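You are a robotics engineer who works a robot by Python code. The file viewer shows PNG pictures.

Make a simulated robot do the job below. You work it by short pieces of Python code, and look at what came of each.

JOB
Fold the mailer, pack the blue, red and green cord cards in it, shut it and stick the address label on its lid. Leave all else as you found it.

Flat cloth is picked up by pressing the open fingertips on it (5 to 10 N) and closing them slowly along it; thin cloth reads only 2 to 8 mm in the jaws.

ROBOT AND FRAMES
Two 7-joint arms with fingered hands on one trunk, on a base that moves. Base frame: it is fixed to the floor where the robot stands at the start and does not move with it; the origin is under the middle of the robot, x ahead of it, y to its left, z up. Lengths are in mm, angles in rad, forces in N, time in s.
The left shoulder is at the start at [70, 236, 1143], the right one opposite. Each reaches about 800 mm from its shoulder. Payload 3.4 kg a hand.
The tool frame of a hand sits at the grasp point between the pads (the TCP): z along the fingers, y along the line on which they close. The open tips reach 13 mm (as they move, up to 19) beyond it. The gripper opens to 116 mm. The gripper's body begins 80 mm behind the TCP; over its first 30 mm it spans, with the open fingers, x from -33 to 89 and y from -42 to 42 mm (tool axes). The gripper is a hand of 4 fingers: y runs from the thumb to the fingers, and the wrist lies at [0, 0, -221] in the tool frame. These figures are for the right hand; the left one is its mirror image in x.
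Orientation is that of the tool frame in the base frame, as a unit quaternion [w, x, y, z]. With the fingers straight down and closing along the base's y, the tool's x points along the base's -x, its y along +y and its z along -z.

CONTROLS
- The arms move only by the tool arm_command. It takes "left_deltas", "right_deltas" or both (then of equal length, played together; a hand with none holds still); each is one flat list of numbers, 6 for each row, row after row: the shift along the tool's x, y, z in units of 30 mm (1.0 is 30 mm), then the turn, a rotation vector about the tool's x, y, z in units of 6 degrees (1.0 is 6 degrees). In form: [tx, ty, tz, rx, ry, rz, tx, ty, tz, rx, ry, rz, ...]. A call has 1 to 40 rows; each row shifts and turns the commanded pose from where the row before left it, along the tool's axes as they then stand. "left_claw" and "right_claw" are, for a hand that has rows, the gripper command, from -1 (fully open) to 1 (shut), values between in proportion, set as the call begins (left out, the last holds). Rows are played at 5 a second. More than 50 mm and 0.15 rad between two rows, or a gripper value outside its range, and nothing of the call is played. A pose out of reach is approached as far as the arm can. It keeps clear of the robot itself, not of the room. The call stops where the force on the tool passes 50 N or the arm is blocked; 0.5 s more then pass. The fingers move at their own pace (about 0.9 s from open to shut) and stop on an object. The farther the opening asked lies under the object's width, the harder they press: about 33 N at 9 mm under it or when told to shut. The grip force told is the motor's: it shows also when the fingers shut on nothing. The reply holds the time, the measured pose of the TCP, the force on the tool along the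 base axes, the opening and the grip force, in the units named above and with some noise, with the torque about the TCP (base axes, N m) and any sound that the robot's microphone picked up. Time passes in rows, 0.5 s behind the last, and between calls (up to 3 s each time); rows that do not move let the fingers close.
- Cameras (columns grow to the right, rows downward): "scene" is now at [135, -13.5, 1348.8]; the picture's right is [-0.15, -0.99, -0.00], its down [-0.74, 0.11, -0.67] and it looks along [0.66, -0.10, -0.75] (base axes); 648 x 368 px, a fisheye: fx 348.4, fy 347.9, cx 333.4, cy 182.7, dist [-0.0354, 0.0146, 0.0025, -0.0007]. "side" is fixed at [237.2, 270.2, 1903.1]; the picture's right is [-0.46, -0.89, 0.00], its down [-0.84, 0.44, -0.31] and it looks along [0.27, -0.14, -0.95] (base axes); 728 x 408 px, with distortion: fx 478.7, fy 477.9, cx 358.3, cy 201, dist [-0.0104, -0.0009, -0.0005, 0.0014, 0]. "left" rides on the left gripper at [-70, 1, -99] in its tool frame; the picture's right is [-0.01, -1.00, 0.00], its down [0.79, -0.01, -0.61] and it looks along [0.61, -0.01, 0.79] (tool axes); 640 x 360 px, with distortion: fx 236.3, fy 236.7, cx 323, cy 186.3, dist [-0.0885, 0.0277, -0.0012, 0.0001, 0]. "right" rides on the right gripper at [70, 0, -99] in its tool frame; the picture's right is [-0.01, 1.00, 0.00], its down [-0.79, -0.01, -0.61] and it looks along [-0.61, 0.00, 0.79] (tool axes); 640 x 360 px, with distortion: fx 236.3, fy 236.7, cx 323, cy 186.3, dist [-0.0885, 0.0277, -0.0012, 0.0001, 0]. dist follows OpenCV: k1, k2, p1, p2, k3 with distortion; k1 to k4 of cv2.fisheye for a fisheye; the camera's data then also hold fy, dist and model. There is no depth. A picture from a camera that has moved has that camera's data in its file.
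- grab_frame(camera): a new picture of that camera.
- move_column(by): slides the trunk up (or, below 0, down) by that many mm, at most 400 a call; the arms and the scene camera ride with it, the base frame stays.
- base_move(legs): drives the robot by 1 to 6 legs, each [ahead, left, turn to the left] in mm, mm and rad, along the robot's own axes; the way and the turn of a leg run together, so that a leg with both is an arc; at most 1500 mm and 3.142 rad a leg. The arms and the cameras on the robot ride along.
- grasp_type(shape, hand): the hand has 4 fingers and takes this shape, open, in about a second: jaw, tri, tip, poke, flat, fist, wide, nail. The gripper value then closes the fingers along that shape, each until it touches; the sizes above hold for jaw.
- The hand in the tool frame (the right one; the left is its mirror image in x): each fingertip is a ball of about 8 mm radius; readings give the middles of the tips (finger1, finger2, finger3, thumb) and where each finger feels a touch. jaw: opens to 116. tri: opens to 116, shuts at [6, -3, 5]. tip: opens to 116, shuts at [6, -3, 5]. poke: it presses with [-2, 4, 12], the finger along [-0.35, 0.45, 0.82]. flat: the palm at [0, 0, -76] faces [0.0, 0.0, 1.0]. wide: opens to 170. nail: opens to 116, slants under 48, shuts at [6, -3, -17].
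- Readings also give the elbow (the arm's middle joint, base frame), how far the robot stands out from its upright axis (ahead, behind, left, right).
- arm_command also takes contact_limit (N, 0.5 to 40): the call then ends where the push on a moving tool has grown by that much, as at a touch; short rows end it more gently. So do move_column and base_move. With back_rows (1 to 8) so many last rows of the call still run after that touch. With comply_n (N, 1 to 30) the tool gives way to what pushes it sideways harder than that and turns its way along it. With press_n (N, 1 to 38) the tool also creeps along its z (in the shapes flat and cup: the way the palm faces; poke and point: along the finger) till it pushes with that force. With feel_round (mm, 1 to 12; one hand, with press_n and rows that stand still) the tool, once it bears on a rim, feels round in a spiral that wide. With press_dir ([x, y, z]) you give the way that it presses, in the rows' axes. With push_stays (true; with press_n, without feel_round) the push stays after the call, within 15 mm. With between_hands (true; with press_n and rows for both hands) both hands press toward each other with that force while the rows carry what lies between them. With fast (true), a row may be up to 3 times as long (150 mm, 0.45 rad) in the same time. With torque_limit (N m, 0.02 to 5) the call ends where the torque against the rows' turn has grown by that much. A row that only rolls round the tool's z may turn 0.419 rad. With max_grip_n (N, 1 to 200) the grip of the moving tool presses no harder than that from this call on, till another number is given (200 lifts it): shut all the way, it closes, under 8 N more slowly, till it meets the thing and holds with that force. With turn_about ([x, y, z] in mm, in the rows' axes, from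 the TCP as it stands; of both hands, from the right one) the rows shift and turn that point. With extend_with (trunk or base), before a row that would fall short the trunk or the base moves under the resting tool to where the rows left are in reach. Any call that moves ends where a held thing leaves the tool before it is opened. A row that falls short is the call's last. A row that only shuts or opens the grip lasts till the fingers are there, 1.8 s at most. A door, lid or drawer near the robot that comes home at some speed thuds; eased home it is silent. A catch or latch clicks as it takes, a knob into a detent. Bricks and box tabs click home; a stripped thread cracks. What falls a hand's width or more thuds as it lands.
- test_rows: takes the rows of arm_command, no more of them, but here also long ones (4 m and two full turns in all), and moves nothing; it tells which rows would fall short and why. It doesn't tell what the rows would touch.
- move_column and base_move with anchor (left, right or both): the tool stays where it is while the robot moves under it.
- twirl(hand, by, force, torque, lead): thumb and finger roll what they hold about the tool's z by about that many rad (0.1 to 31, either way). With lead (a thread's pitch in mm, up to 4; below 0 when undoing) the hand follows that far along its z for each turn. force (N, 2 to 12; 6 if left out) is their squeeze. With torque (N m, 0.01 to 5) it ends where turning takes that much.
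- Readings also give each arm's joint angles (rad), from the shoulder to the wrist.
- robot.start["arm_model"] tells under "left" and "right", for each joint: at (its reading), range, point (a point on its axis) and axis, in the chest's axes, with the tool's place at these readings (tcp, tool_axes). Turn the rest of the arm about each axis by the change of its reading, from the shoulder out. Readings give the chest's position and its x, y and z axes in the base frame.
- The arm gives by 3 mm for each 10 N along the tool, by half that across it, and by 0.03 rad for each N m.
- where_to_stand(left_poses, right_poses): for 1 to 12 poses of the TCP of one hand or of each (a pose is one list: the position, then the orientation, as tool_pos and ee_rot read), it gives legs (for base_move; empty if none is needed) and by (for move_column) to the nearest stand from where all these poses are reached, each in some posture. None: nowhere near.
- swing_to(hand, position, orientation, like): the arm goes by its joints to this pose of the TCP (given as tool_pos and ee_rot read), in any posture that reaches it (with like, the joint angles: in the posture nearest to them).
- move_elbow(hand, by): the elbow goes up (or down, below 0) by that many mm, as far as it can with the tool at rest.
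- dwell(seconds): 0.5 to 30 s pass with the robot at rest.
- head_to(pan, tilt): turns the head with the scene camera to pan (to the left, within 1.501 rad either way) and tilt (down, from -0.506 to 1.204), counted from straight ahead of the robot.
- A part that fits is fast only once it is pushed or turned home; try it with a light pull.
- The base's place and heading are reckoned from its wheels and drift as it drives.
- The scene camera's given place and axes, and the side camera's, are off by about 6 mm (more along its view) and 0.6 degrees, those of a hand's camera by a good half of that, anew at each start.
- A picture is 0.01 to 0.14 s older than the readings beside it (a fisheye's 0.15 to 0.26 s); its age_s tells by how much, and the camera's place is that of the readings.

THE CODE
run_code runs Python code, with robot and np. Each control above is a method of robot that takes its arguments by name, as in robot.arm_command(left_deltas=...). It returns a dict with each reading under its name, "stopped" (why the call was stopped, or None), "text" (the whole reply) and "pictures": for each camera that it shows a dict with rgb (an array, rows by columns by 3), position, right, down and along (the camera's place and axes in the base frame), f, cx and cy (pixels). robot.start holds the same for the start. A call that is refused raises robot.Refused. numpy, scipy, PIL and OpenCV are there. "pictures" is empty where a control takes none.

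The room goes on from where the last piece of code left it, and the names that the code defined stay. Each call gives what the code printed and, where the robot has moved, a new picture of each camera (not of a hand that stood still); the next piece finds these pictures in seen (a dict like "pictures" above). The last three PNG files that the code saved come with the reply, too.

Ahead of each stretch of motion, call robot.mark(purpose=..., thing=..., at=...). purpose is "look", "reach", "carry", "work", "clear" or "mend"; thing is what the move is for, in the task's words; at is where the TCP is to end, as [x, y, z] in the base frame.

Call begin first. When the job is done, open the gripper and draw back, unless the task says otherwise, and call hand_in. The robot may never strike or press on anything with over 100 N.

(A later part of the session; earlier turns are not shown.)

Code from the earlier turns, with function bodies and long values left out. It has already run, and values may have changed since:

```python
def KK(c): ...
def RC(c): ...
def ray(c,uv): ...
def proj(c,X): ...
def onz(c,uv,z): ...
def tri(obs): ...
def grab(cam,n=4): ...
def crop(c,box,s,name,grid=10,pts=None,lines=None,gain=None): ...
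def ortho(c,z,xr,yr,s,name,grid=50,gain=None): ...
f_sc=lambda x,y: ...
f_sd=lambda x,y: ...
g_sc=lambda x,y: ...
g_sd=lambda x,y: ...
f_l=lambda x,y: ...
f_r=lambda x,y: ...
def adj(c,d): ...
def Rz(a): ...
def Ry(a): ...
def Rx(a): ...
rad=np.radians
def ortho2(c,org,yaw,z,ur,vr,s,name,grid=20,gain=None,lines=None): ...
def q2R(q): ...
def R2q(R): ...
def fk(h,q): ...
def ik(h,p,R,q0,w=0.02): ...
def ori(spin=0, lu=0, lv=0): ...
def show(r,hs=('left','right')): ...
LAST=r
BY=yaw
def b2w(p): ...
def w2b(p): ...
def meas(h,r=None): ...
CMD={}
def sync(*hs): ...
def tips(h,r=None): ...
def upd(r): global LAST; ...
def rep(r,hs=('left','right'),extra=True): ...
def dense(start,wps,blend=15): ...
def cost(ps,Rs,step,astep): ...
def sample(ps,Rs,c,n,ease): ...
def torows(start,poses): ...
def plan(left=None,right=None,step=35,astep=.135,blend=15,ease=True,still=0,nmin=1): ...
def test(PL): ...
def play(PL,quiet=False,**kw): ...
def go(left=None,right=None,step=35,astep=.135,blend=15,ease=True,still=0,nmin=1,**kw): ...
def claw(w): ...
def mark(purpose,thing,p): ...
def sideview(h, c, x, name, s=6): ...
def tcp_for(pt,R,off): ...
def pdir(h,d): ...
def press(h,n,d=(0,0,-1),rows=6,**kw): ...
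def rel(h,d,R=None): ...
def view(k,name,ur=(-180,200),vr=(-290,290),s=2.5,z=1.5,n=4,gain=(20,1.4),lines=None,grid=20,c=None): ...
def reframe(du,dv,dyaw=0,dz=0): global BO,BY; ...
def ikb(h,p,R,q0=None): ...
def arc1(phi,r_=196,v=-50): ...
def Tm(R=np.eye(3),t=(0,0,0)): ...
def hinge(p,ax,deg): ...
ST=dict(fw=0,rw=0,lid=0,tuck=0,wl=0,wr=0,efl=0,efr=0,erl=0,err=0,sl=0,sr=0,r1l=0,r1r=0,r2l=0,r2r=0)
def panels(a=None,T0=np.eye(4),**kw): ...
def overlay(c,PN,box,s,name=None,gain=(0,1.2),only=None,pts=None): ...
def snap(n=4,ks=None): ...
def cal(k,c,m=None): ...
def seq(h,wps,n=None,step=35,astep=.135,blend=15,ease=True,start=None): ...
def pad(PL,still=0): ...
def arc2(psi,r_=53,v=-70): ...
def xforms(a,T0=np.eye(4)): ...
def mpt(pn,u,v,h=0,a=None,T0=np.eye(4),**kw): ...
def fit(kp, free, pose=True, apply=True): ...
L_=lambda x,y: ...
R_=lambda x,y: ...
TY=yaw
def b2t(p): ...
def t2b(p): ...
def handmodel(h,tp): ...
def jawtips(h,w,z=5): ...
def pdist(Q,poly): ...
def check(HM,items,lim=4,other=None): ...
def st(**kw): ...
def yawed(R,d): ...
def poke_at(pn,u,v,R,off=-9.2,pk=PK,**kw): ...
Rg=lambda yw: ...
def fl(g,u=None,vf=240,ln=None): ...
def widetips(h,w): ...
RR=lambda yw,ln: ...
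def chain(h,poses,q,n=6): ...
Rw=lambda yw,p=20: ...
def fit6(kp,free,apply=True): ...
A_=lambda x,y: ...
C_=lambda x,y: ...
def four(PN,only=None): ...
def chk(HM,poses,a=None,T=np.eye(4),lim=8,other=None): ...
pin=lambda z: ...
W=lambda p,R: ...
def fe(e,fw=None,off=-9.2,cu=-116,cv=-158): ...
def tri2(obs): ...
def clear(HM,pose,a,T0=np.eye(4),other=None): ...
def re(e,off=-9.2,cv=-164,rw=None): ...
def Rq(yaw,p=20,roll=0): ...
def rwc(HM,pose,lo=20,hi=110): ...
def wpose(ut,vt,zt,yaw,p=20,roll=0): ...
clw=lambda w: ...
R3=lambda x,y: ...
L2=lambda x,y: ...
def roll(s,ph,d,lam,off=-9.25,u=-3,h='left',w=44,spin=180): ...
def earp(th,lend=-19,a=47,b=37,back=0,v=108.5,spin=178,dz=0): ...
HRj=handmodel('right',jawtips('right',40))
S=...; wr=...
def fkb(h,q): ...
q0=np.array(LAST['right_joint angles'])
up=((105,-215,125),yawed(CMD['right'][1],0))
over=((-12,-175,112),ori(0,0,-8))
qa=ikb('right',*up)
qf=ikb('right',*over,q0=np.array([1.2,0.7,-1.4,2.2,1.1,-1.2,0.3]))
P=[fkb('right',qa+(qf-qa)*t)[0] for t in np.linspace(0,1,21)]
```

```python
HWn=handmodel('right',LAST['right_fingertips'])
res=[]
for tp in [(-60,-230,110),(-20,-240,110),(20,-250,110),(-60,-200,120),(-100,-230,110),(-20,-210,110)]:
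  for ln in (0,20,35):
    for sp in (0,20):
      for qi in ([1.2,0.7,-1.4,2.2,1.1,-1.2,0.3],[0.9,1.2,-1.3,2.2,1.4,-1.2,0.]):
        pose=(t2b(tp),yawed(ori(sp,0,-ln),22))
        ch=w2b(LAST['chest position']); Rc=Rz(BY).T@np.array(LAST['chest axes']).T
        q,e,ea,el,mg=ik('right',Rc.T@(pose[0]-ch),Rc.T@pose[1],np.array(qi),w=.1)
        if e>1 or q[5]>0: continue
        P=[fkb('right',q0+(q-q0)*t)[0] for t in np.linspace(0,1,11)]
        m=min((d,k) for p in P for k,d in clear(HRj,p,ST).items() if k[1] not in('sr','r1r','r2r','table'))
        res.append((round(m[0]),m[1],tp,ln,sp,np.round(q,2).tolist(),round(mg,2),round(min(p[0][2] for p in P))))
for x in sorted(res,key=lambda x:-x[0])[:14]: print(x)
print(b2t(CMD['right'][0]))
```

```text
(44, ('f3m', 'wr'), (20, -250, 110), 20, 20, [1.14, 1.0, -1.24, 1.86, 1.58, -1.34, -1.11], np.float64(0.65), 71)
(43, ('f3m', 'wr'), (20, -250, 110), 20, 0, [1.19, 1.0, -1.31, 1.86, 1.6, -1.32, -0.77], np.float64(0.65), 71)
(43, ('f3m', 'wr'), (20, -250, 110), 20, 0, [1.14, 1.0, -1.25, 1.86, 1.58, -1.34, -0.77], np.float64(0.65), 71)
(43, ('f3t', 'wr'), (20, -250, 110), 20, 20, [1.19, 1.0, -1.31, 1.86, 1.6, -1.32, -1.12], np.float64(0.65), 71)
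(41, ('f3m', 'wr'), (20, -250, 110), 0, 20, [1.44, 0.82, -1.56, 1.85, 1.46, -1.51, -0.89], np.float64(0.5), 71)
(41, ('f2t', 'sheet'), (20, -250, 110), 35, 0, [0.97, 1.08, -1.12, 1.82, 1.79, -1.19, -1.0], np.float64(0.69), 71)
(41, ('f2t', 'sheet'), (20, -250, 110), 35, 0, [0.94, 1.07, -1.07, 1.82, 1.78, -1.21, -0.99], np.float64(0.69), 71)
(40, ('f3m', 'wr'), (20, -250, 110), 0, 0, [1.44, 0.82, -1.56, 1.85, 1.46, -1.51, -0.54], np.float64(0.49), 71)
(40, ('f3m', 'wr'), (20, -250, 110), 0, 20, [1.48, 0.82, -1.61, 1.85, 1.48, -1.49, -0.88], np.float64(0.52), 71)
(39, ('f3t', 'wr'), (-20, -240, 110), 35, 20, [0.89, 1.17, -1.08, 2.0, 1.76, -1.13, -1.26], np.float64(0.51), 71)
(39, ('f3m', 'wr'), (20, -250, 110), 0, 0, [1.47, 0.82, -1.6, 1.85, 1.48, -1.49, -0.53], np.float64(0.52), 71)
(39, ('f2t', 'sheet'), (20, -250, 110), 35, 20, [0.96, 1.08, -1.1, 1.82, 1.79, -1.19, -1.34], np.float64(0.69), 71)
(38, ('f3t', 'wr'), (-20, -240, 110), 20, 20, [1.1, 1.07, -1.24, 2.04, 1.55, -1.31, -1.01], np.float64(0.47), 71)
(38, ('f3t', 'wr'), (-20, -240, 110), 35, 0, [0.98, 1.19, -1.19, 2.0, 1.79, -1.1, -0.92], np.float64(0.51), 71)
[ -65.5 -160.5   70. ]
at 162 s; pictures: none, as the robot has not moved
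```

```python
def swing(h,pose,like=None):
    kw={} if like is None else {'like':[float(x) for x in like]}
    r=upd(robot.swing_to(hand=h,position=[float(x) for x in b2w(pose[0])],orientation=[float(x) for x in R2q(Rz(BY)@pose[1])],**kw)); CMD[h]=(np.array(pose[0],float),pose[1]); rep(r,(h,)); return r
print(R2q(Rz(BY)@CMD['right'][1]),LAST['right_ee_rot'])
up=(t2b((-50,-185,95)),CMD['right'][1]@Rz(rad(-12)))
S=seq('right',[up],n=3,ease=False); r=test({'right':S})
tg=(t2b((-25,-238,112)),yawed(ori(5,0,-22),22))
if 'every row' in r['text']:
    mark('mend','mailer: bring the right hand round to its right ears',tg[0])
    r=play({'right':S},right_claw=clw(40))
    q0=np.array(LAST['right_joint angles'])
    qf=ikb('right',*tg,q0=np.array([1.1,1.07,-1.24,2.04,1.55,-1.31,-0.8]))
    P=[fkb('right',q0+(qf-q0)*t)[0] for t in np.linspace(0,1,21)]; chk(HRj,P,lim=50); print(np.array([b2t(p) for p,_ in P])[::2])
    print(np.array(LAST['right_fingertips']))
```

```text
[-0.33225781935453225, 0.4761600780781982, 0.7233751309276288, 0.3736371789286645] [-0.332, 0.478, 0.722, 0.374]
3 rows; every row is in reach
right fingertips at the last pose, as now bent (base frame): [[584.0, 291.0, 911.0], [603.0, 276.0, 881.0], [459.0, 217.0, 814.0], [439.0, 231.0, 844.0]]
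t 163.4 stopped: None
  right p [ 136.1 -206.1   95.6] cmd-p [ 0.9 -0.1 -0.6] ang 0.4 F [-0.4 -0.  -0.7] w 83.2 g 0.0 q [0.87, 1.22, -1.36, 1.99, -0.85, 0.73, 2.8]
   | left_touch: [[-19.5, 3.1, -19.2], [18.3, 2.4, -18.7], [19.2, -1.4, -18.8], [-17.9, 0.5, -19.9]]
   | right joints allow a turn about the tool's z of: [0.175, -5.934]
right [ 180. -246.  112.] [1.22, 1.11, -1.38, 2.06, 1.62, -1.23, -0.76] err 0.0 0.0 elbow [ 109.9 -609.5  334.2] margin 0.45
  f3t-wr 49@1
[[ -53.1 -182.7   95.4]
 [  -7.  -165.2  141.1]
 [  39.7 -165.1  177. ]
 [  81.8 -178.1  198. ]
 [ 114.3 -198.   202.4]
 [ 132.7 -218.9  191.4]
 [ 134.1 -235.6  169.8]
 [ 117.1 -245.2  144.1]
 [  82.5 -247.2  121.6]
 [  33.5 -243.5  109.3]
 [ -25.  -238.   112. ]]
[[ 19.5  50.5   4. ]
 [-20.4  50.1   3.8]
 [-19.6 -50.7   4.9]
 [ 18.9 -49.3   5.8]]
at 163 s; pictures: scene, right, side
```

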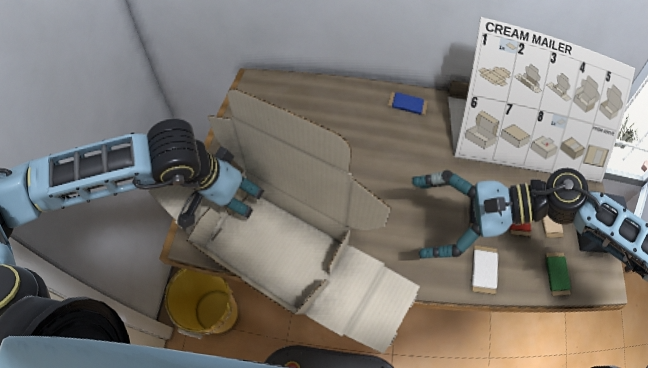

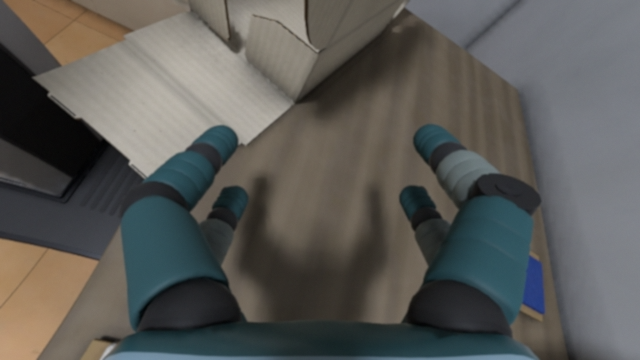

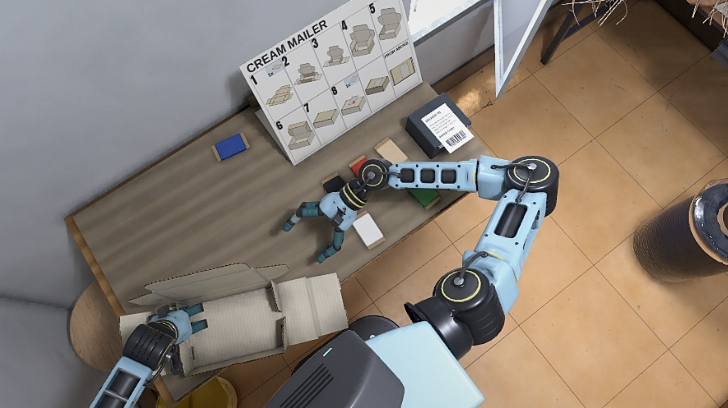

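```python
r=swing('right',tg,like=qf)
wr=[((40,-215,112),yawed(ori(0,0,-14),12)),((-14,-180,108),ori(2,0,-6)),((-12,-118,102),ori(3)),((-6,-111,70),ori(4)),((-5,-111,45),ori(4))]
S=seq('right',wr,step=36,blend=12); chk(HRj,seq('right',wr,n=40,blend=12),lim=16)
r=test({'right':S})
q=chain('right',[(str(i),w) for i,w in enumerate(wr)],np.array(LAST['right_joint angles']))
```

```text
t 167.8 stopped: None
  right p [ 180.5 -246.   111.7] cmd-p [-0.2  0.4  0.3] ang 0.1 F [ 0.6  0.4 -0.7] w 40.0 g 0.0 q [1.2, 1.11, -1.35, 2.08, 1.61, -1.24, -0.75]
   | left_touch: [[-19.0, 3.4, -18.8], [18.2, 2.6, -19.4], [19.2, -1.0, -19.0], [-18.1, 0.0, -19.3]]
  f1p-wr 6@15; f1m-wr 8@15; pod-wr 14@39; f3t-efr 14@37; f1t-wr 14@16; f1t-err 15@36; pod-lid 16@39
11 rows; every row is in reach
right fingertips at the last pose, as now bent (base frame): [[393.0, 417.0, 804.0], [431.0, 410.0, 804.0], [421.0, 355.0, 804.0], [384.0, 362.0, 804.0]]
0 [1.19, 0.9, -1.44, 2.48, 1.26, -1.41, 0.16] err 0.2 0.1 elbow [ 135.  -560.   309.9] margin 0.03
1 [1.38, 0.5, -1.63, 2.4, 1.28, -1.51, 0.68] err 0.1 0.0 elbow [ 164.9 -450.   329. ] margin 0.11
2 [1.53, 0.2, -1.72, 2.07, 1.46, -1.45, 0.64] err 0.0 0.0 elbow [ 157.8 -368.1  363.5] margin 0.44
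3 [1.52, 0.17, -1.81, 2.01, 1.42, -1.37, 0.6] err 0.0 0.0 elbow [ 155.2 -361.3  357.1] margin 0.51
4 [1.46, 0.17, -1.84, 1.97, 1.35, -1.35, 0.59] err 0.0 0.0 elbow [ 153.2 -361.3  339.2] margin 0.54
at 168 s; pictures: scene, right, side
```

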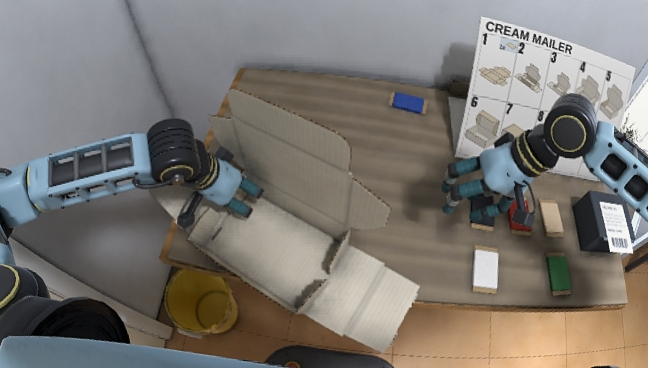

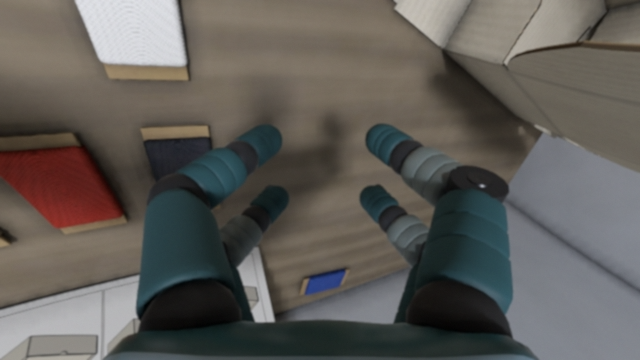

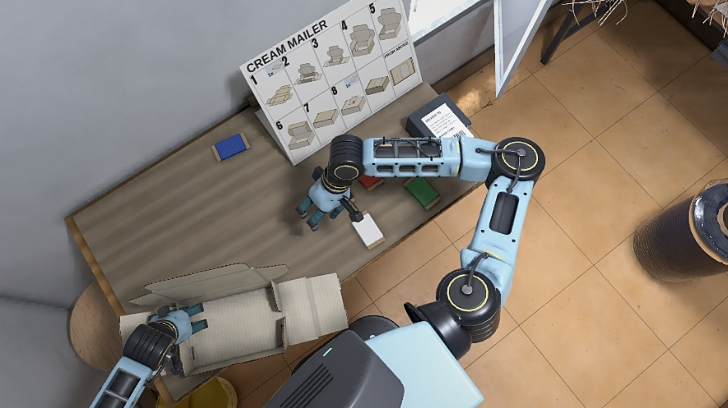

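```python
wr=[((55,-238,92),yawed(ori(0,0,-10),10)),((-14,-200,96),ori(2,0,-3)),((-14,-150,106),ori(3,0,0)),((-12,-114,100),ori(3)),((-6,-111,70),ori(4)),((-5,-111,38),ori(4))]
S=seq('right',wr,step=36,blend=10); D=seq('right',wr,n=40,blend=10); chk(HRj,D,lim=18)
mn=min(min(clear(HRj,p,ST).values()) for p in D)
r=test({'right':S})
if 'every row' in r['text'] and mn>10:
    mark('reach','mailer: both right ears',S[-1][0])
    r=play({'right':S},max_grip_n=14)
    print(tips('right'))
    snap(2); four(panels())
```

```text
f3t-efr 14@35; pod-wr 14@39; f1t-err 16@36; pod-lid 16@39; f0t-efr 18@29
12 rows; every row is in reach
right fingertips at the last pose, as now bent (base frame): [[393.0, 417.0, 797.0], [431.0, 410.0, 797.0], [421.0, 355.0, 797.0], [384.0, 362.0, 797.0]]
t 170.7 stopped: None
  right p [  -3.1 -110.9   40.3] cmd-p [-1.9 -0.1 -2.3] ang 0.5 F [-0.   0.8  0.5] w 40.0 g 0.1 q [1.13, 0.22, -1.61, 1.97, 1.13, -1.62, 0.5]
   | left_touch: [[-18.9, 3.4, -19.0], [18.2, 1.9, -18.9], [19.4, -1.0, -18.7], [-17.6, 0.1, -19.1]]
   | right joints allow a turn about the tool's z of: [2.793, -3.491]
[[ -23.9  -84.3   35.7]
 [  13.8  -81.1   34.9]
 [  17.4 -137.4   35.8]
 [ -20.6 -140.4   35.7]]
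at 171 s; pictures: scene, right, side, a.png, b.png, c.png
```

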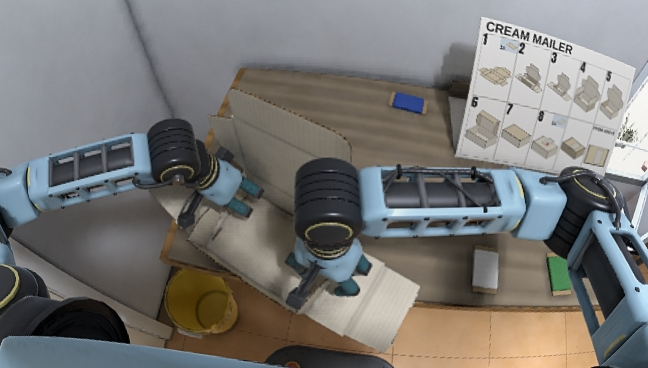

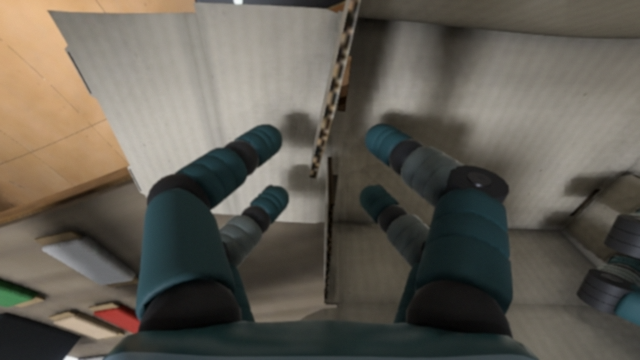

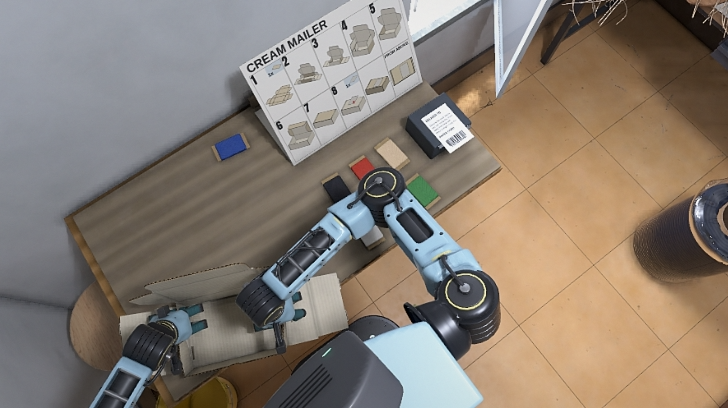

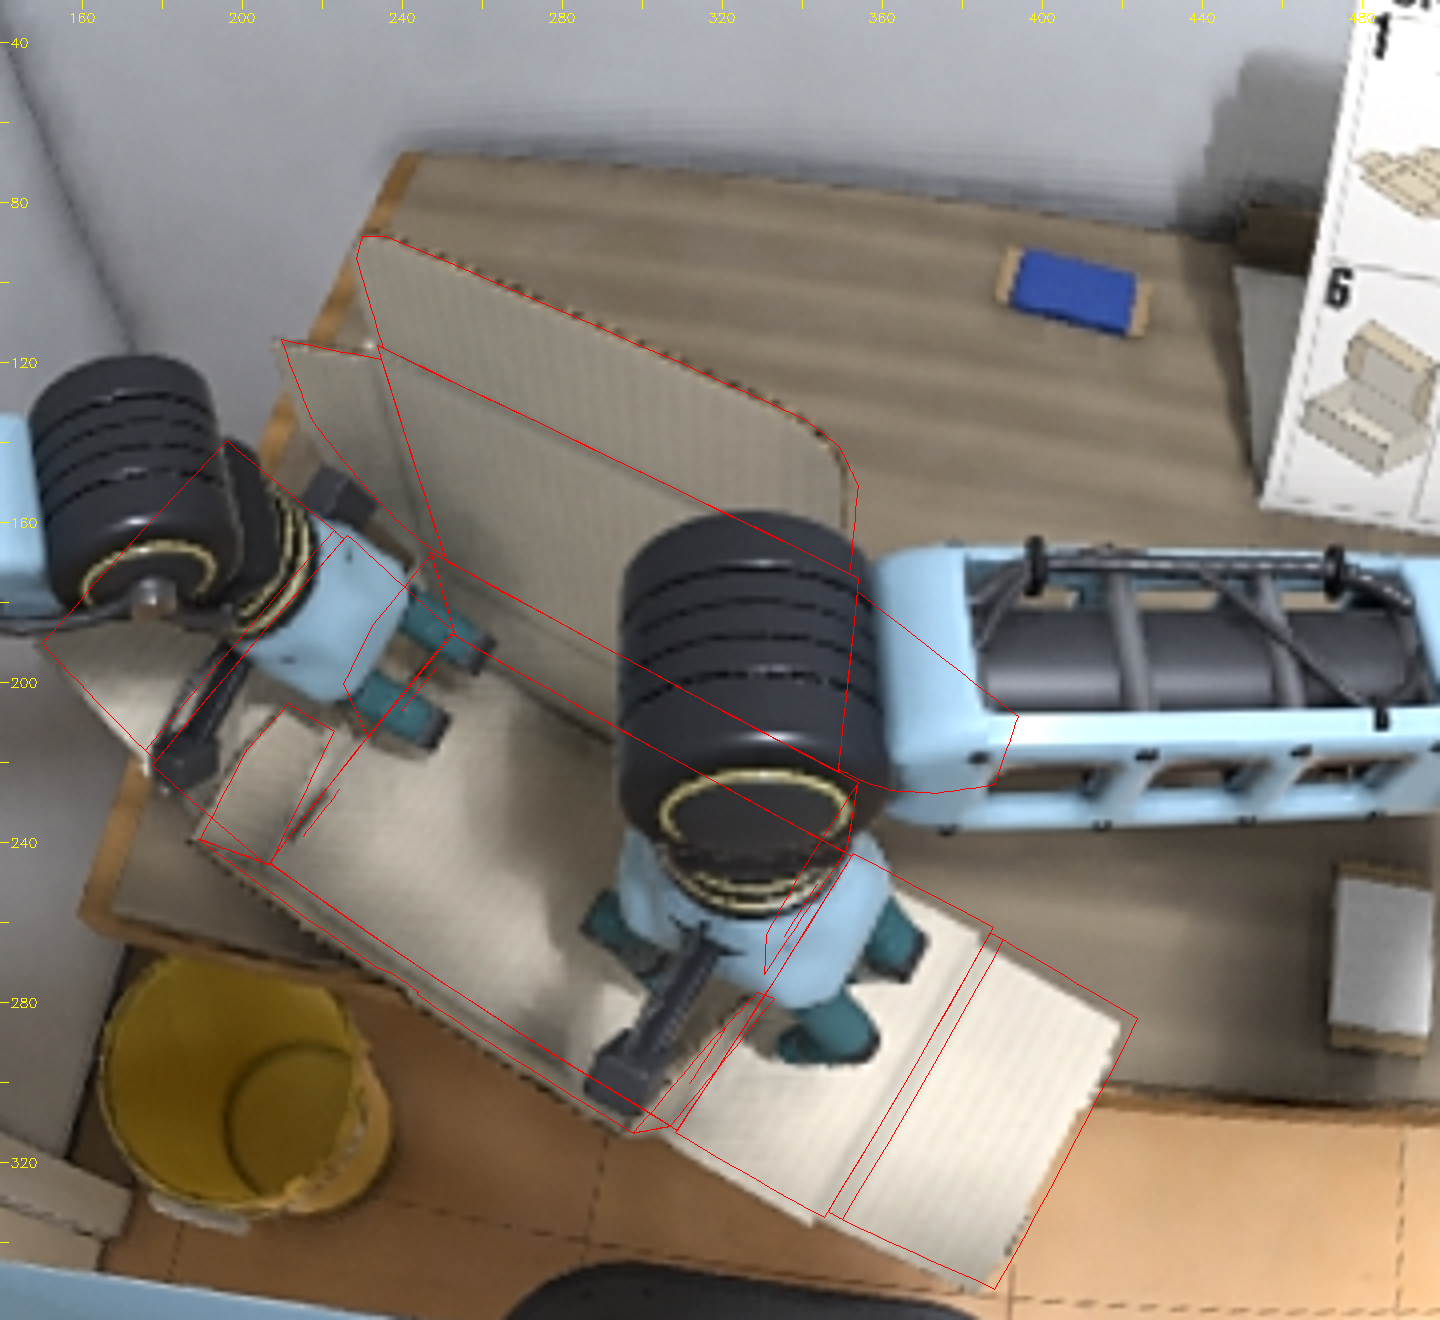

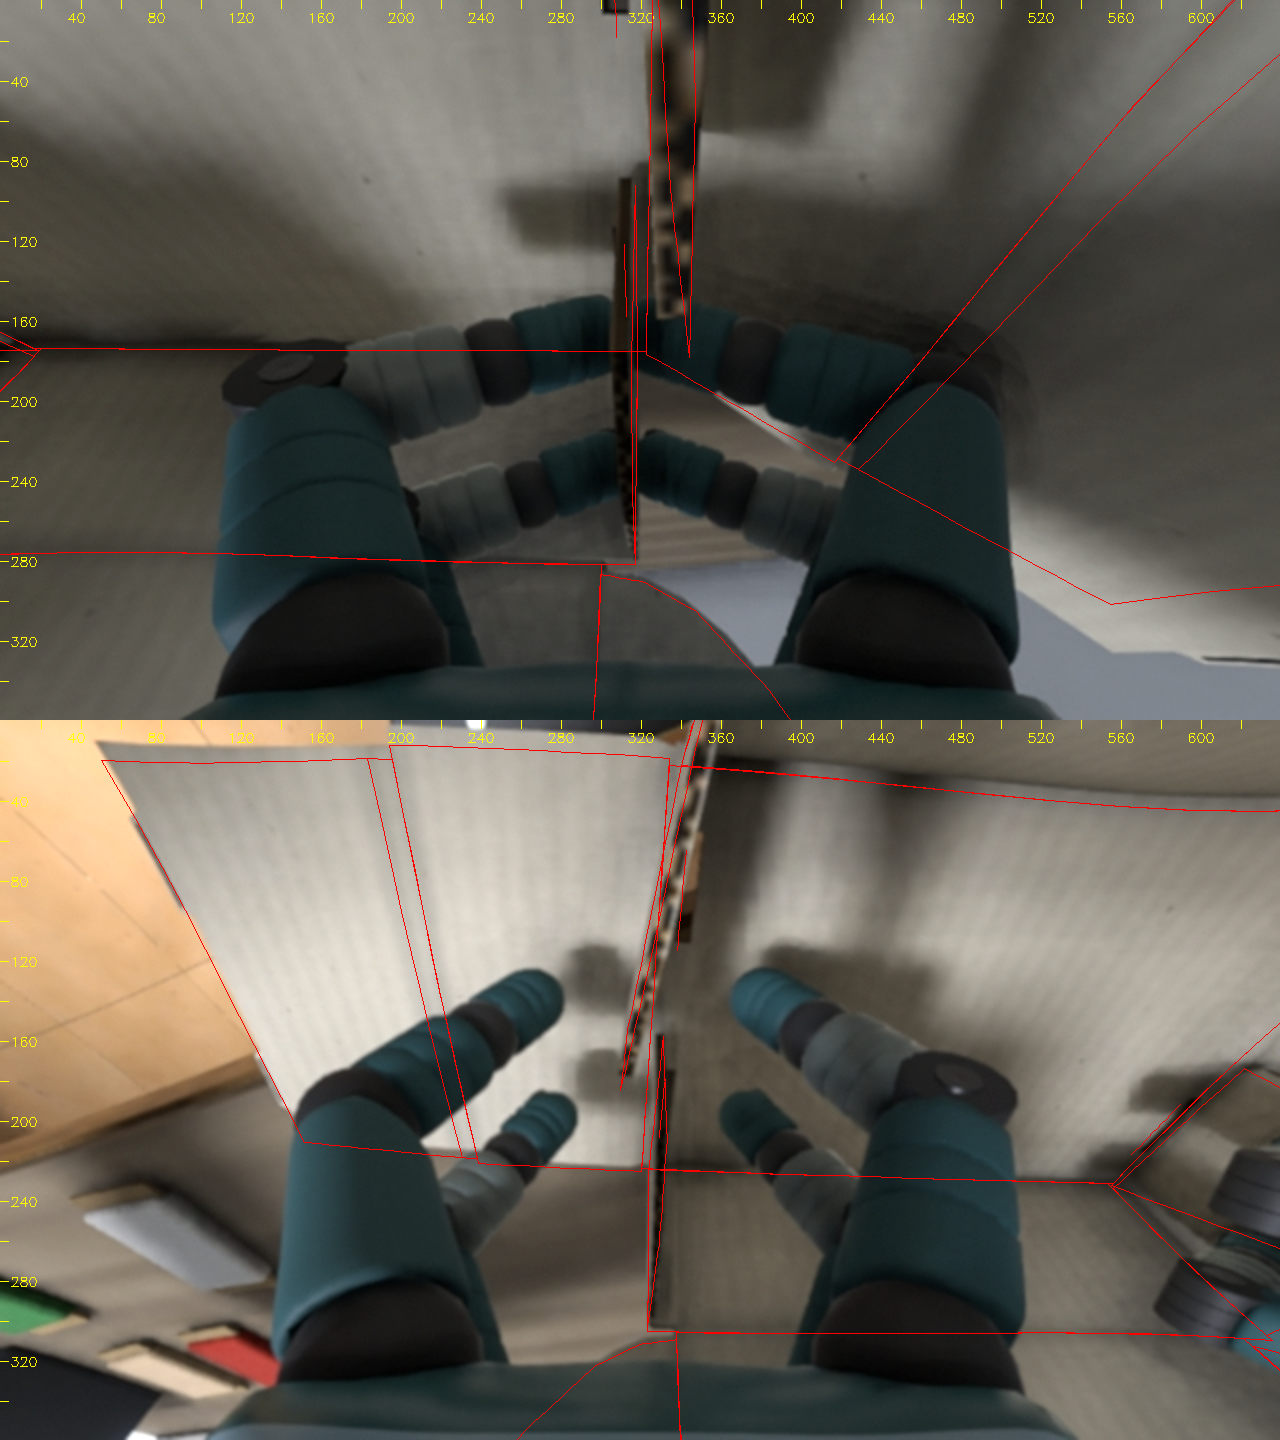

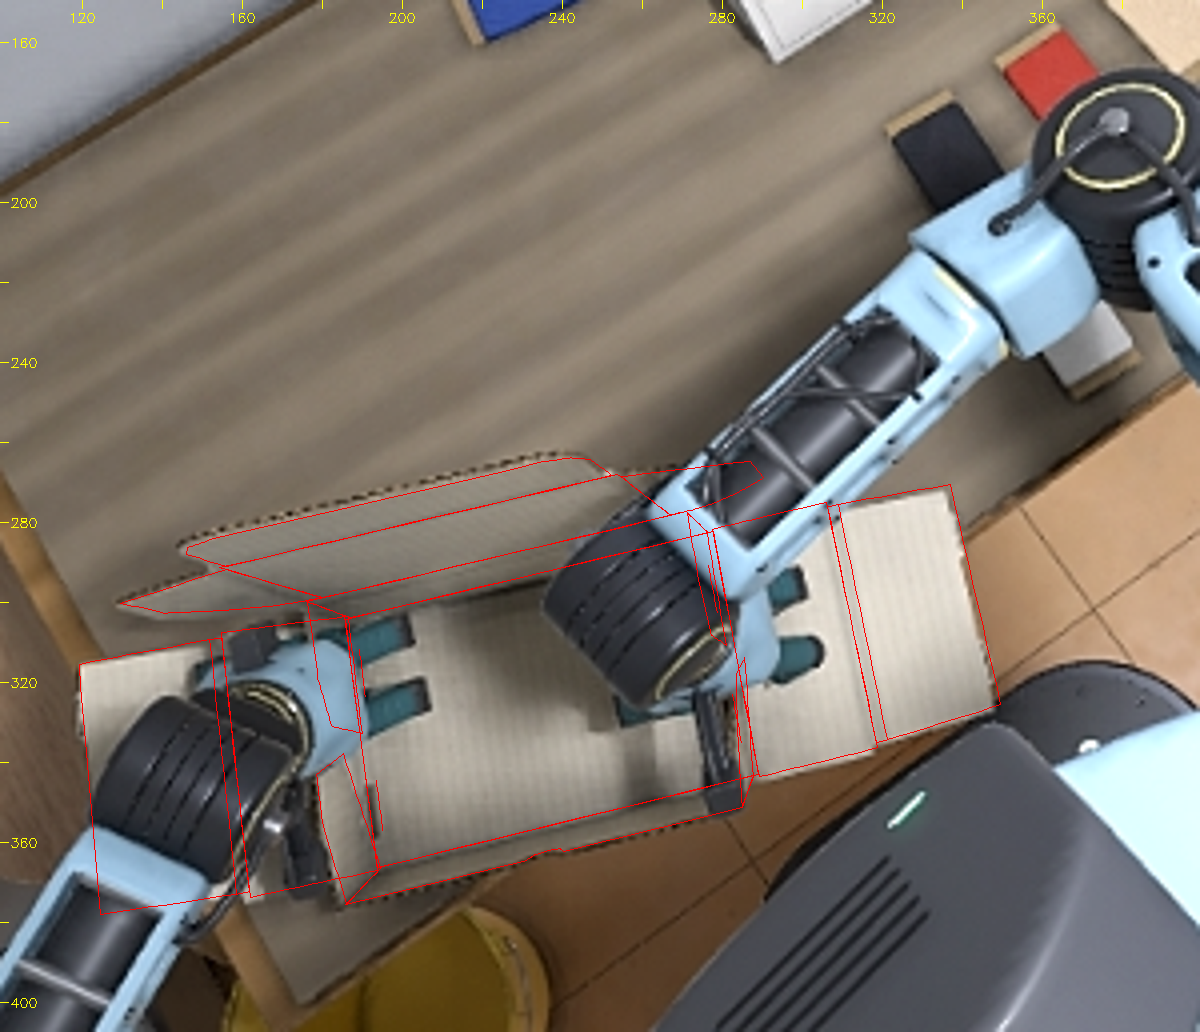

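```python
mark('work','mailer: hold both walls up by the right ears',(-1,-109.5,16))
S=seq('right',[((-6,-110.5,28.5),ori(4))],n=2,ease=False)
r=play({'right':S})
r=play({'right':[CMD['right']]},right_claw=1,max_grip_n=14)
print(tips('right'))
S=seq('right',[((-2,-109,15.5),ori(2))],n=3,ease=False)
r=play({'right':S}); rep(r,('left',),False)
print(tips('right'))
snap(2); four(panels(fw=87,efr=87))
```

```text
t 171.7 stopped: None
  right p [  -6.  -111.4   29.2] cmd-p [-0.   0.9 -0.7] ang 0.4 F [0.  0.6 0.1] w 40.0 g 0.1 q [1.12, 0.21, -1.63, 1.95, 1.1, -1.6, 0.5]
   | left_touch: [[-19.6, 3.6, -18.6], [18.3, 2.2, -19.3], [19.2, -1.8, -19.4], [-17.4, 0.5, -18.8]]
   | right joints allow a turn about the tool's z of: [2.793, -3.491]
t 173.9 stopped: None
  right p [  -6.  -111.4   29.1] cmd-p [-0.   0.9 -0.6] ang 0.4 F [-0.1 -0.  -0.2] w 0.2 g 14.0 q [1.12, 0.21, -1.63, 1.95, 1.1, -1.6, 0.5]
   | left_mean force: [0.42, -0.68, 3.84]
   | left_touch: [[-18.6, 3.5, -19.9], [17.7, 2.4, -19.4], [18.7, -1.5, -19.5], [-18.1, -0.5, -19.2]]
   | right_mean force: [-0.1, -0.03, 0.05]
   | right_touch: [[19.2, 2.6, 5.0], [-19.0, 1.6, 4.2], [-18.5, -1.2, 3.8], [18.3, -0.9, 4.2]]
   | right joints allow a turn about the tool's z of: [2.793, -3.491]
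[[ -24.5 -104.7   25.2]
 [  13.  -103.8   25. ]
 [  13.4 -116.5   25.5]
 [ -25.1 -117.3   25.5]]
t 175.0 stopped: None
  right p [  -5.6 -108.2   23.8] cmd-p [ 3.6 -0.8 -8.3] ang 0.2 F [-5.1 -2.2 19.1] w 0.5 g 14.2 q [1.11, 0.21, -1.63, 1.93, 1.09, -1.58, 0.51]
   | left_touch: [[-18.8, 3.8, -19.9], [17.8, 2.6, -18.8], [19.1, -0.9, -19.6], [-18.3, 0.6, -17.9]]
   | right_touch: [[18.7, 1.8, 3.9], [-19.3, 0.8, 3.0], [-19.2, -2.3, 2.7], [18.1, -1.1, 4.0]]
   | right joints allow a turn about the tool's z of: [2.967, -3.665]
t 175.0 stopped: None
  left p [ 40.4 109.4  26.1] cmd-p [-0.  -0.4  0.1] ang 0.5 F [-0.6 -0.   0.9] w 0.0 g 20.5 q [0.88, 1.23, -1.35, 2.22, -2.23, 1.1, 2.26]
[[ -24.6 -102.6   20.2]
 [  13.3 -101.6   20.5]
 [  13.9 -113.7   21.1]
 [ -23.7 -115.3   20.3]]
at 175 s; pictures: scene, right, side, a.png, b.png, c.png
```

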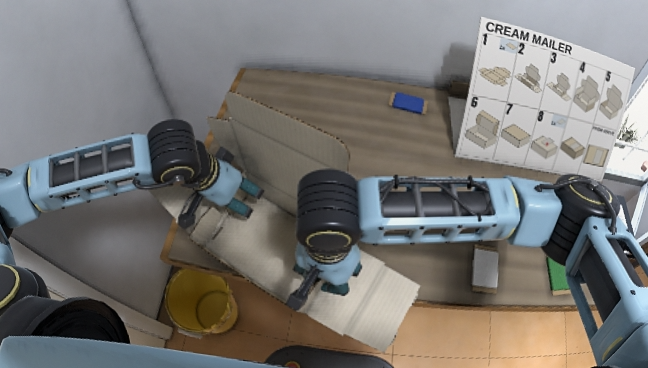

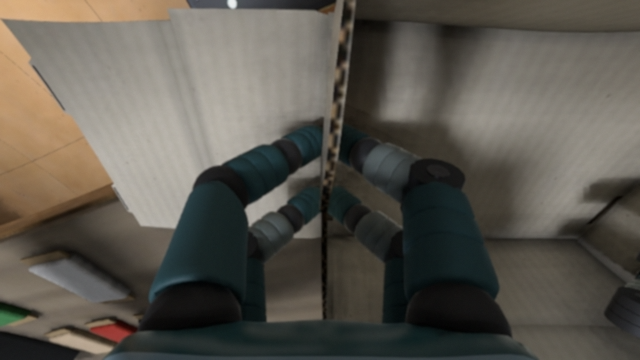

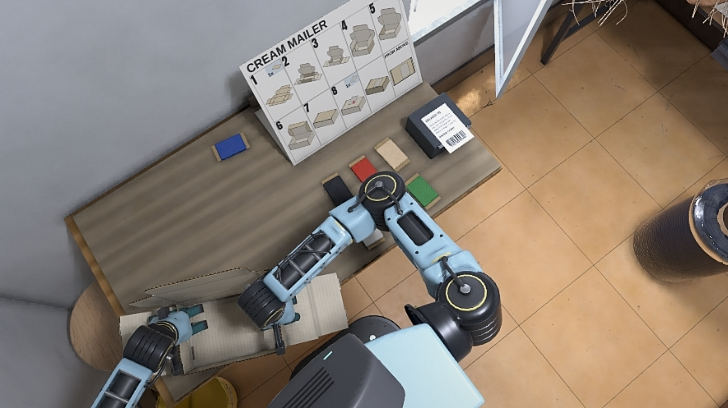

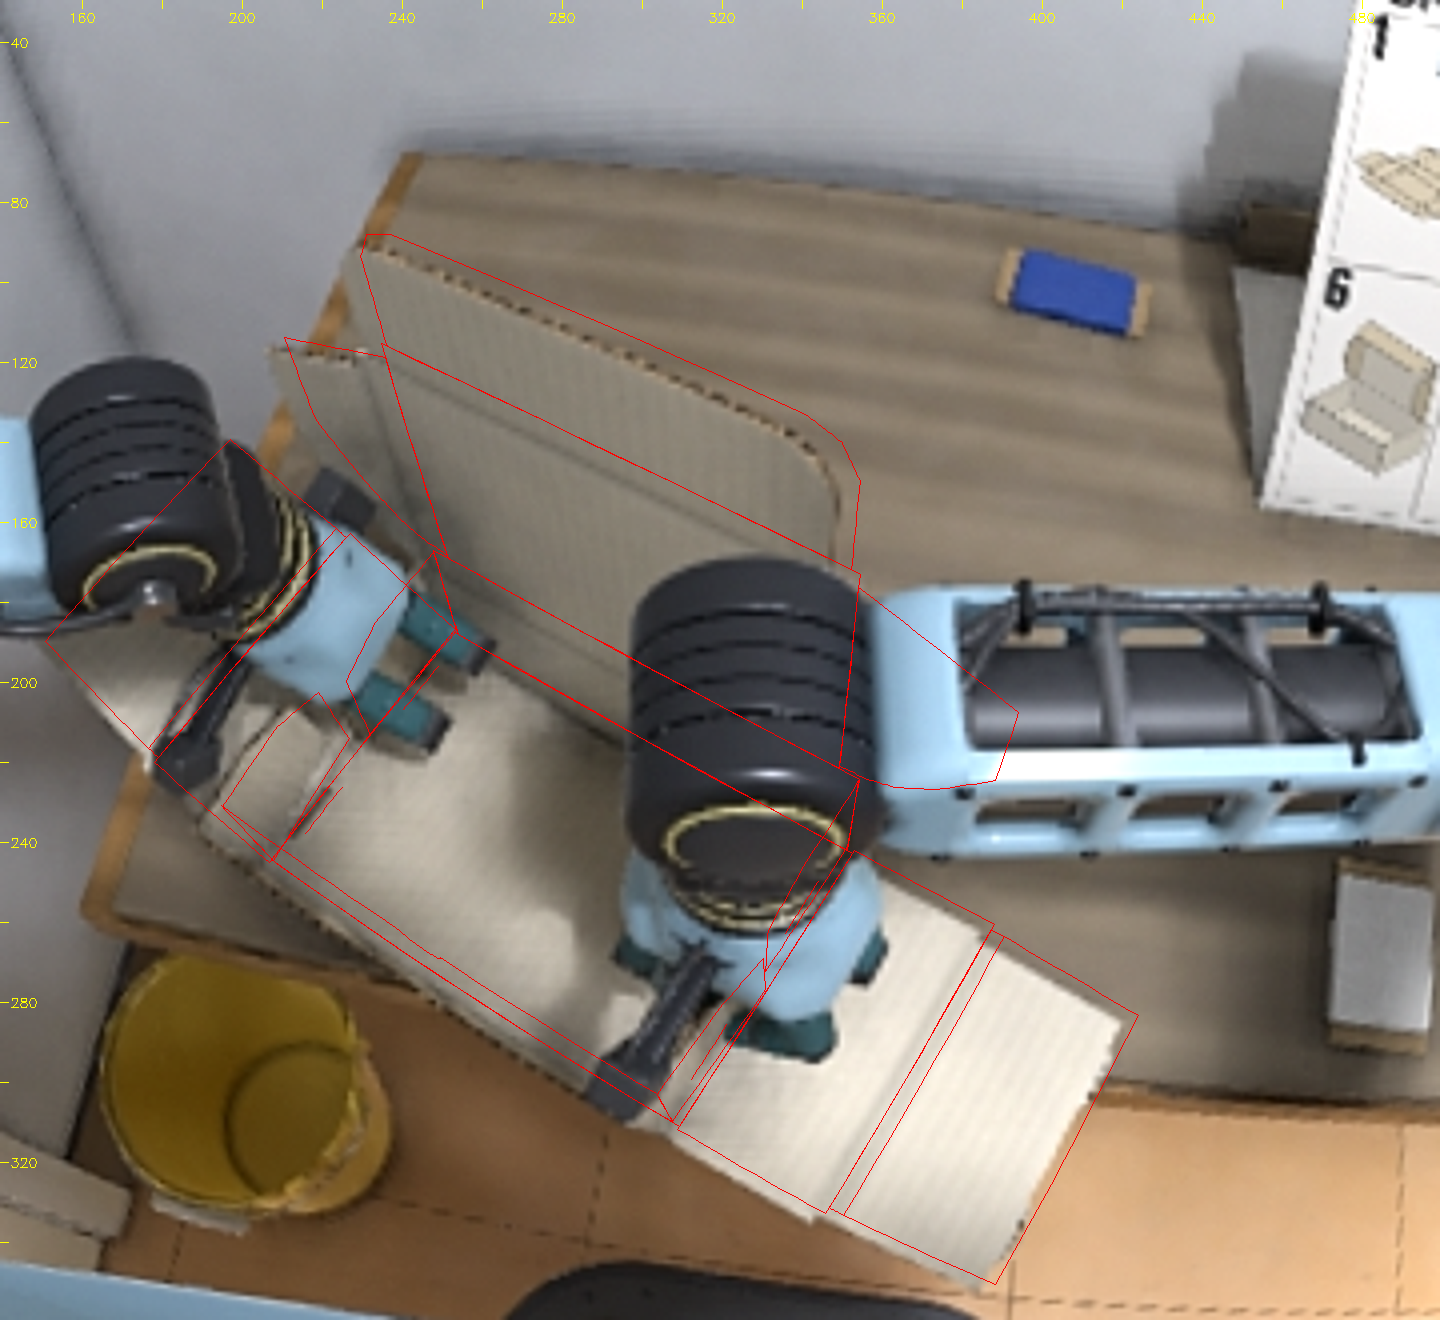

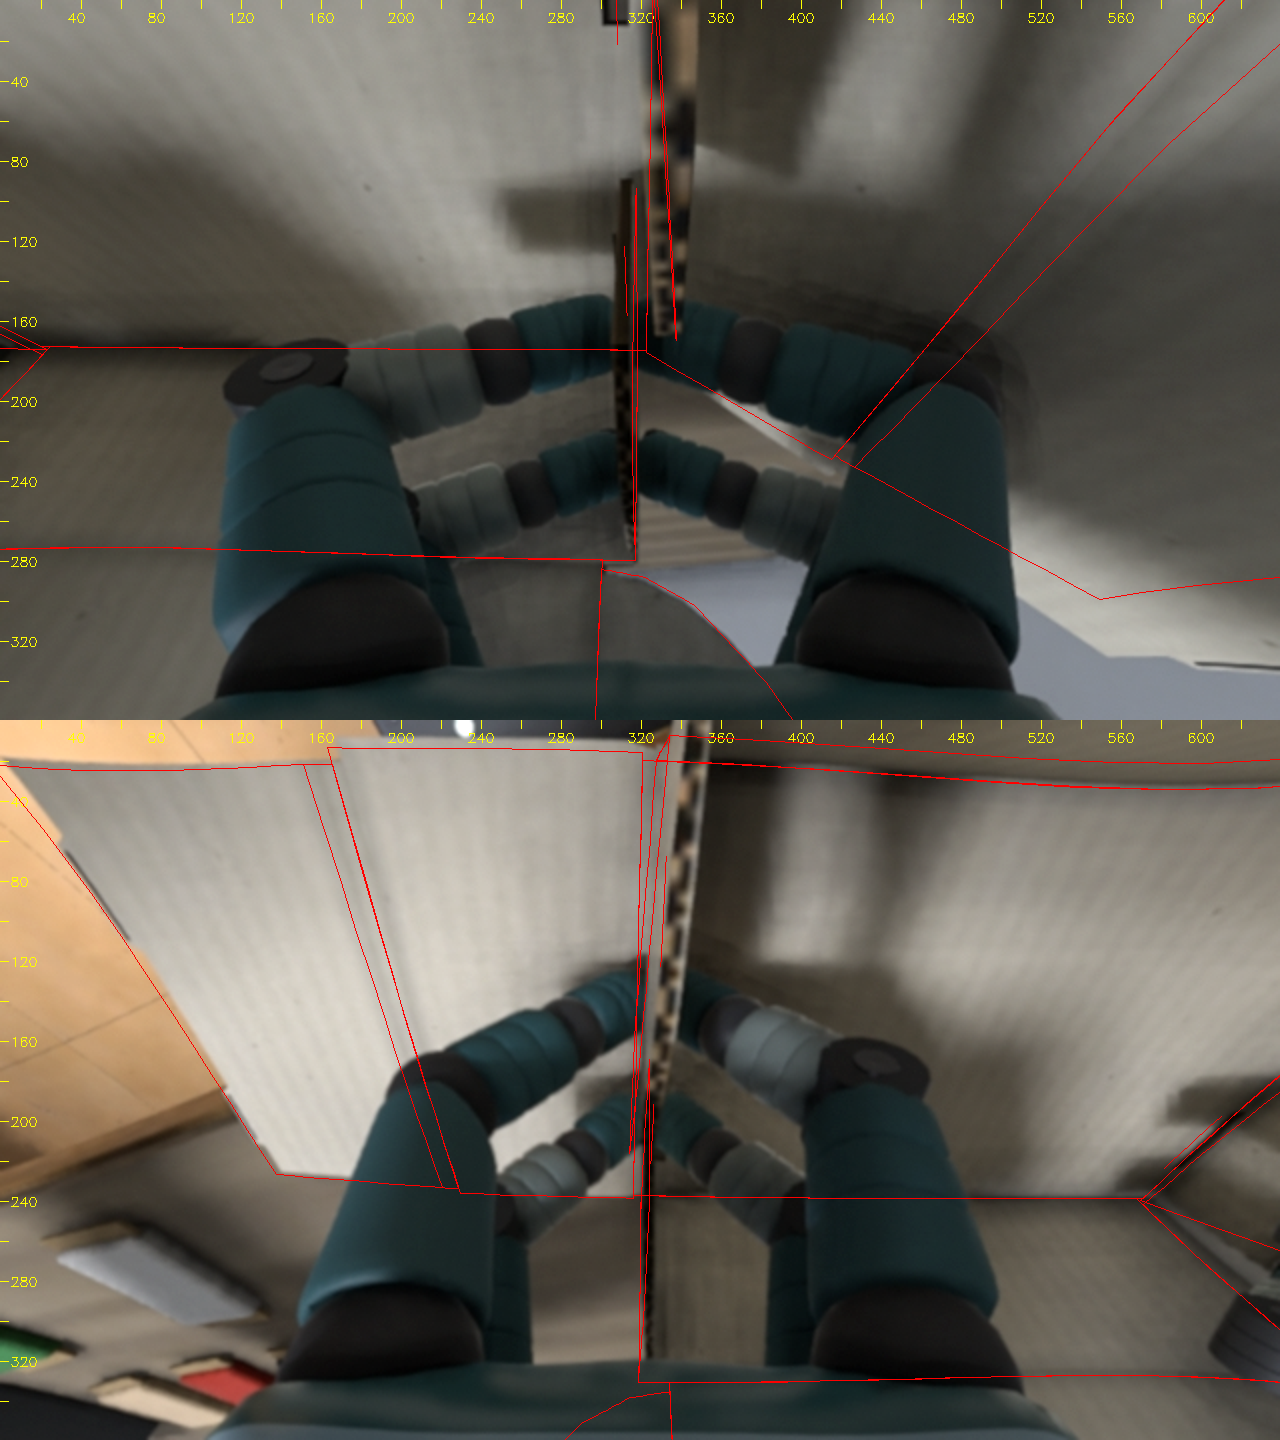

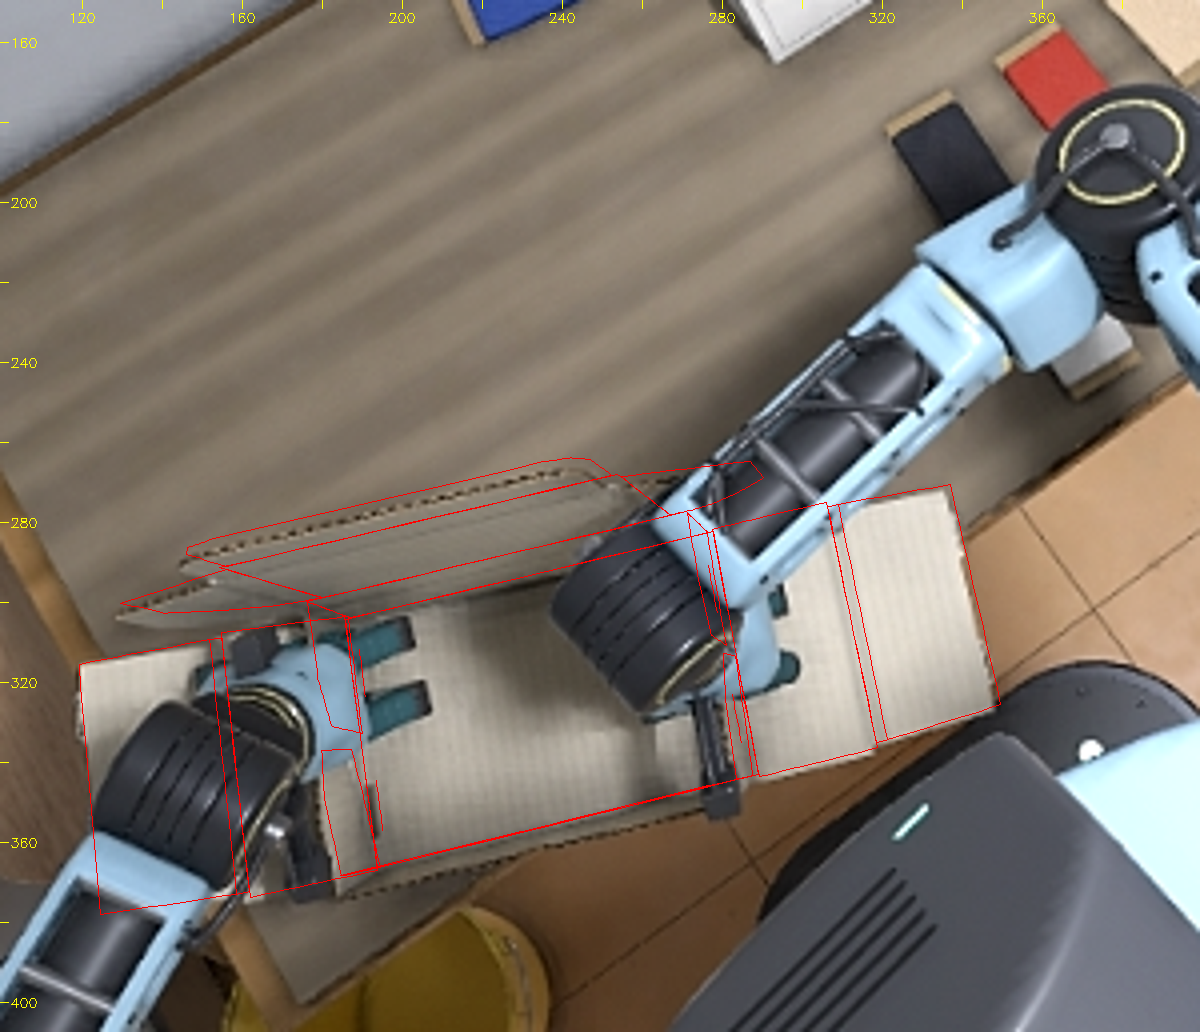

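```python
Lp=CMD['left']; 
def rp(lean,mid,spin=2): 
    R=ori(spin,lean,0); return (tcp_for(mid,R,(0,0,3.5)),R)
R1=rp(-6,(-5,-108.5,19.5)); R1w=(b2w(R1[0]),Rz(BY)@R1[1])
o=t2b((-88,45,0)); dy=-11-np.degrees(BY-TY); print(o,dy)
reframe(o[0],o[1],dy)
Sr=seq('right',[W(*R1w)],n=2,ease=False); Sr+=seq('right',[rp(-16,(-3.6,-108,17.0),0)],n=5,start=Sr[-1],ease=False)
Sl=[CMD['left']]*2+seq('left',[Lp],n=5,ease=False)
PL={'left':Sl,'right':Sr}; r=test(PL)
HRc=handmodel('right',jawtips('right',-3,4)); chk(HRc,Sr[-1:],a=st(fw=90,efr=89),lim=12)
if 'every row' in r['text']:
    mark('work','mailer: stand the front wall up and draw the box onto the table',Sr[-1][0])
    r=play(PL); print(tips('right'))
    snap(2); four(panels(fw=89,efr=89,rw=89.5))
```

```text
[14.3 -7.9  0. ] 11.379840471071006
7 rows; every row is in reach
left fingertips at the last pose, as now bent (base frame): [[473.0, 581.0, 800.0], [508.0, 580.0, 814.0], [509.0, 593.0, 814.0], [473.0, 594.0, 801.0]]
right fingertips at the last pose, as now bent (base frame): [[425.0, 381.0, 775.0], [461.0, 378.0, 787.0], [460.0, 367.0, 787.0], [425.0, 368.0, 776.0]]
  f1t-err -4@0; f3t-efr -3@0; f0t-efr -2@0; f2t-err -1@0; f0t-base 1@0; f3t-sr 1@0; f3t-base 2@0; f0t-table 3@0; f3t-table 3@0; f0t-sr 4@0; f1m-err 5@0; f3m-efr 6@0; f0m-efr 7@0; f2m-err 8@0; f2t-efr 10@0; f1t-efr 10@0; f2m-efr 11@0; f1t-base 12@0; f2t-sr 12@0; f2t-base 12@0
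t 176.7 stopped: None
  left p [ 40.9 108.6  27.2] cmd-p [-0.5  0.4 -1. ] ang 0.1 F [2.7 1.3 3.7] w 0.0 g 20.0 q [0.85, 1.22, -1.33, 2.26, -2.32, 1.18, 2.52]
  right p [  -5.8 -107.    21.8] cmd-p [ 1.2 -1.  -1.4] ang 0.4 F [-2.1 -0.3  4.1] w 0.4 g 13.9 q [1.21, 0.2, -1.78, 2.01, 0.88, -1.61, 0.49]
   | left_touch: [[-19.2, 3.6, -19.3], [18.2, 1.9, -18.4], [18.8, -1.6, -19.4], [-17.6, -0.1, -18.2]]
   | right_touch: [[18.8, 2.3, 3.2], [-18.7, 1.3, 3.4], [-18.2, -2.0, 3.4], [18.0, -1.2, 3.9]]
   | left joints allow a turn about the tool's z of: [5.76, -0.524]
   | right joints allow a turn about the tool's z of: [3.491, -3.84]
[[ -22.9 -100.6   13.3]
 [  14.   -99.7   23.9]
 [  13.8 -113.7   24.3]
 [ -22.5 -113.4   13.5]]
at 177 s; pictures: scene, right, left, side, a.png, b.png, c.png
```

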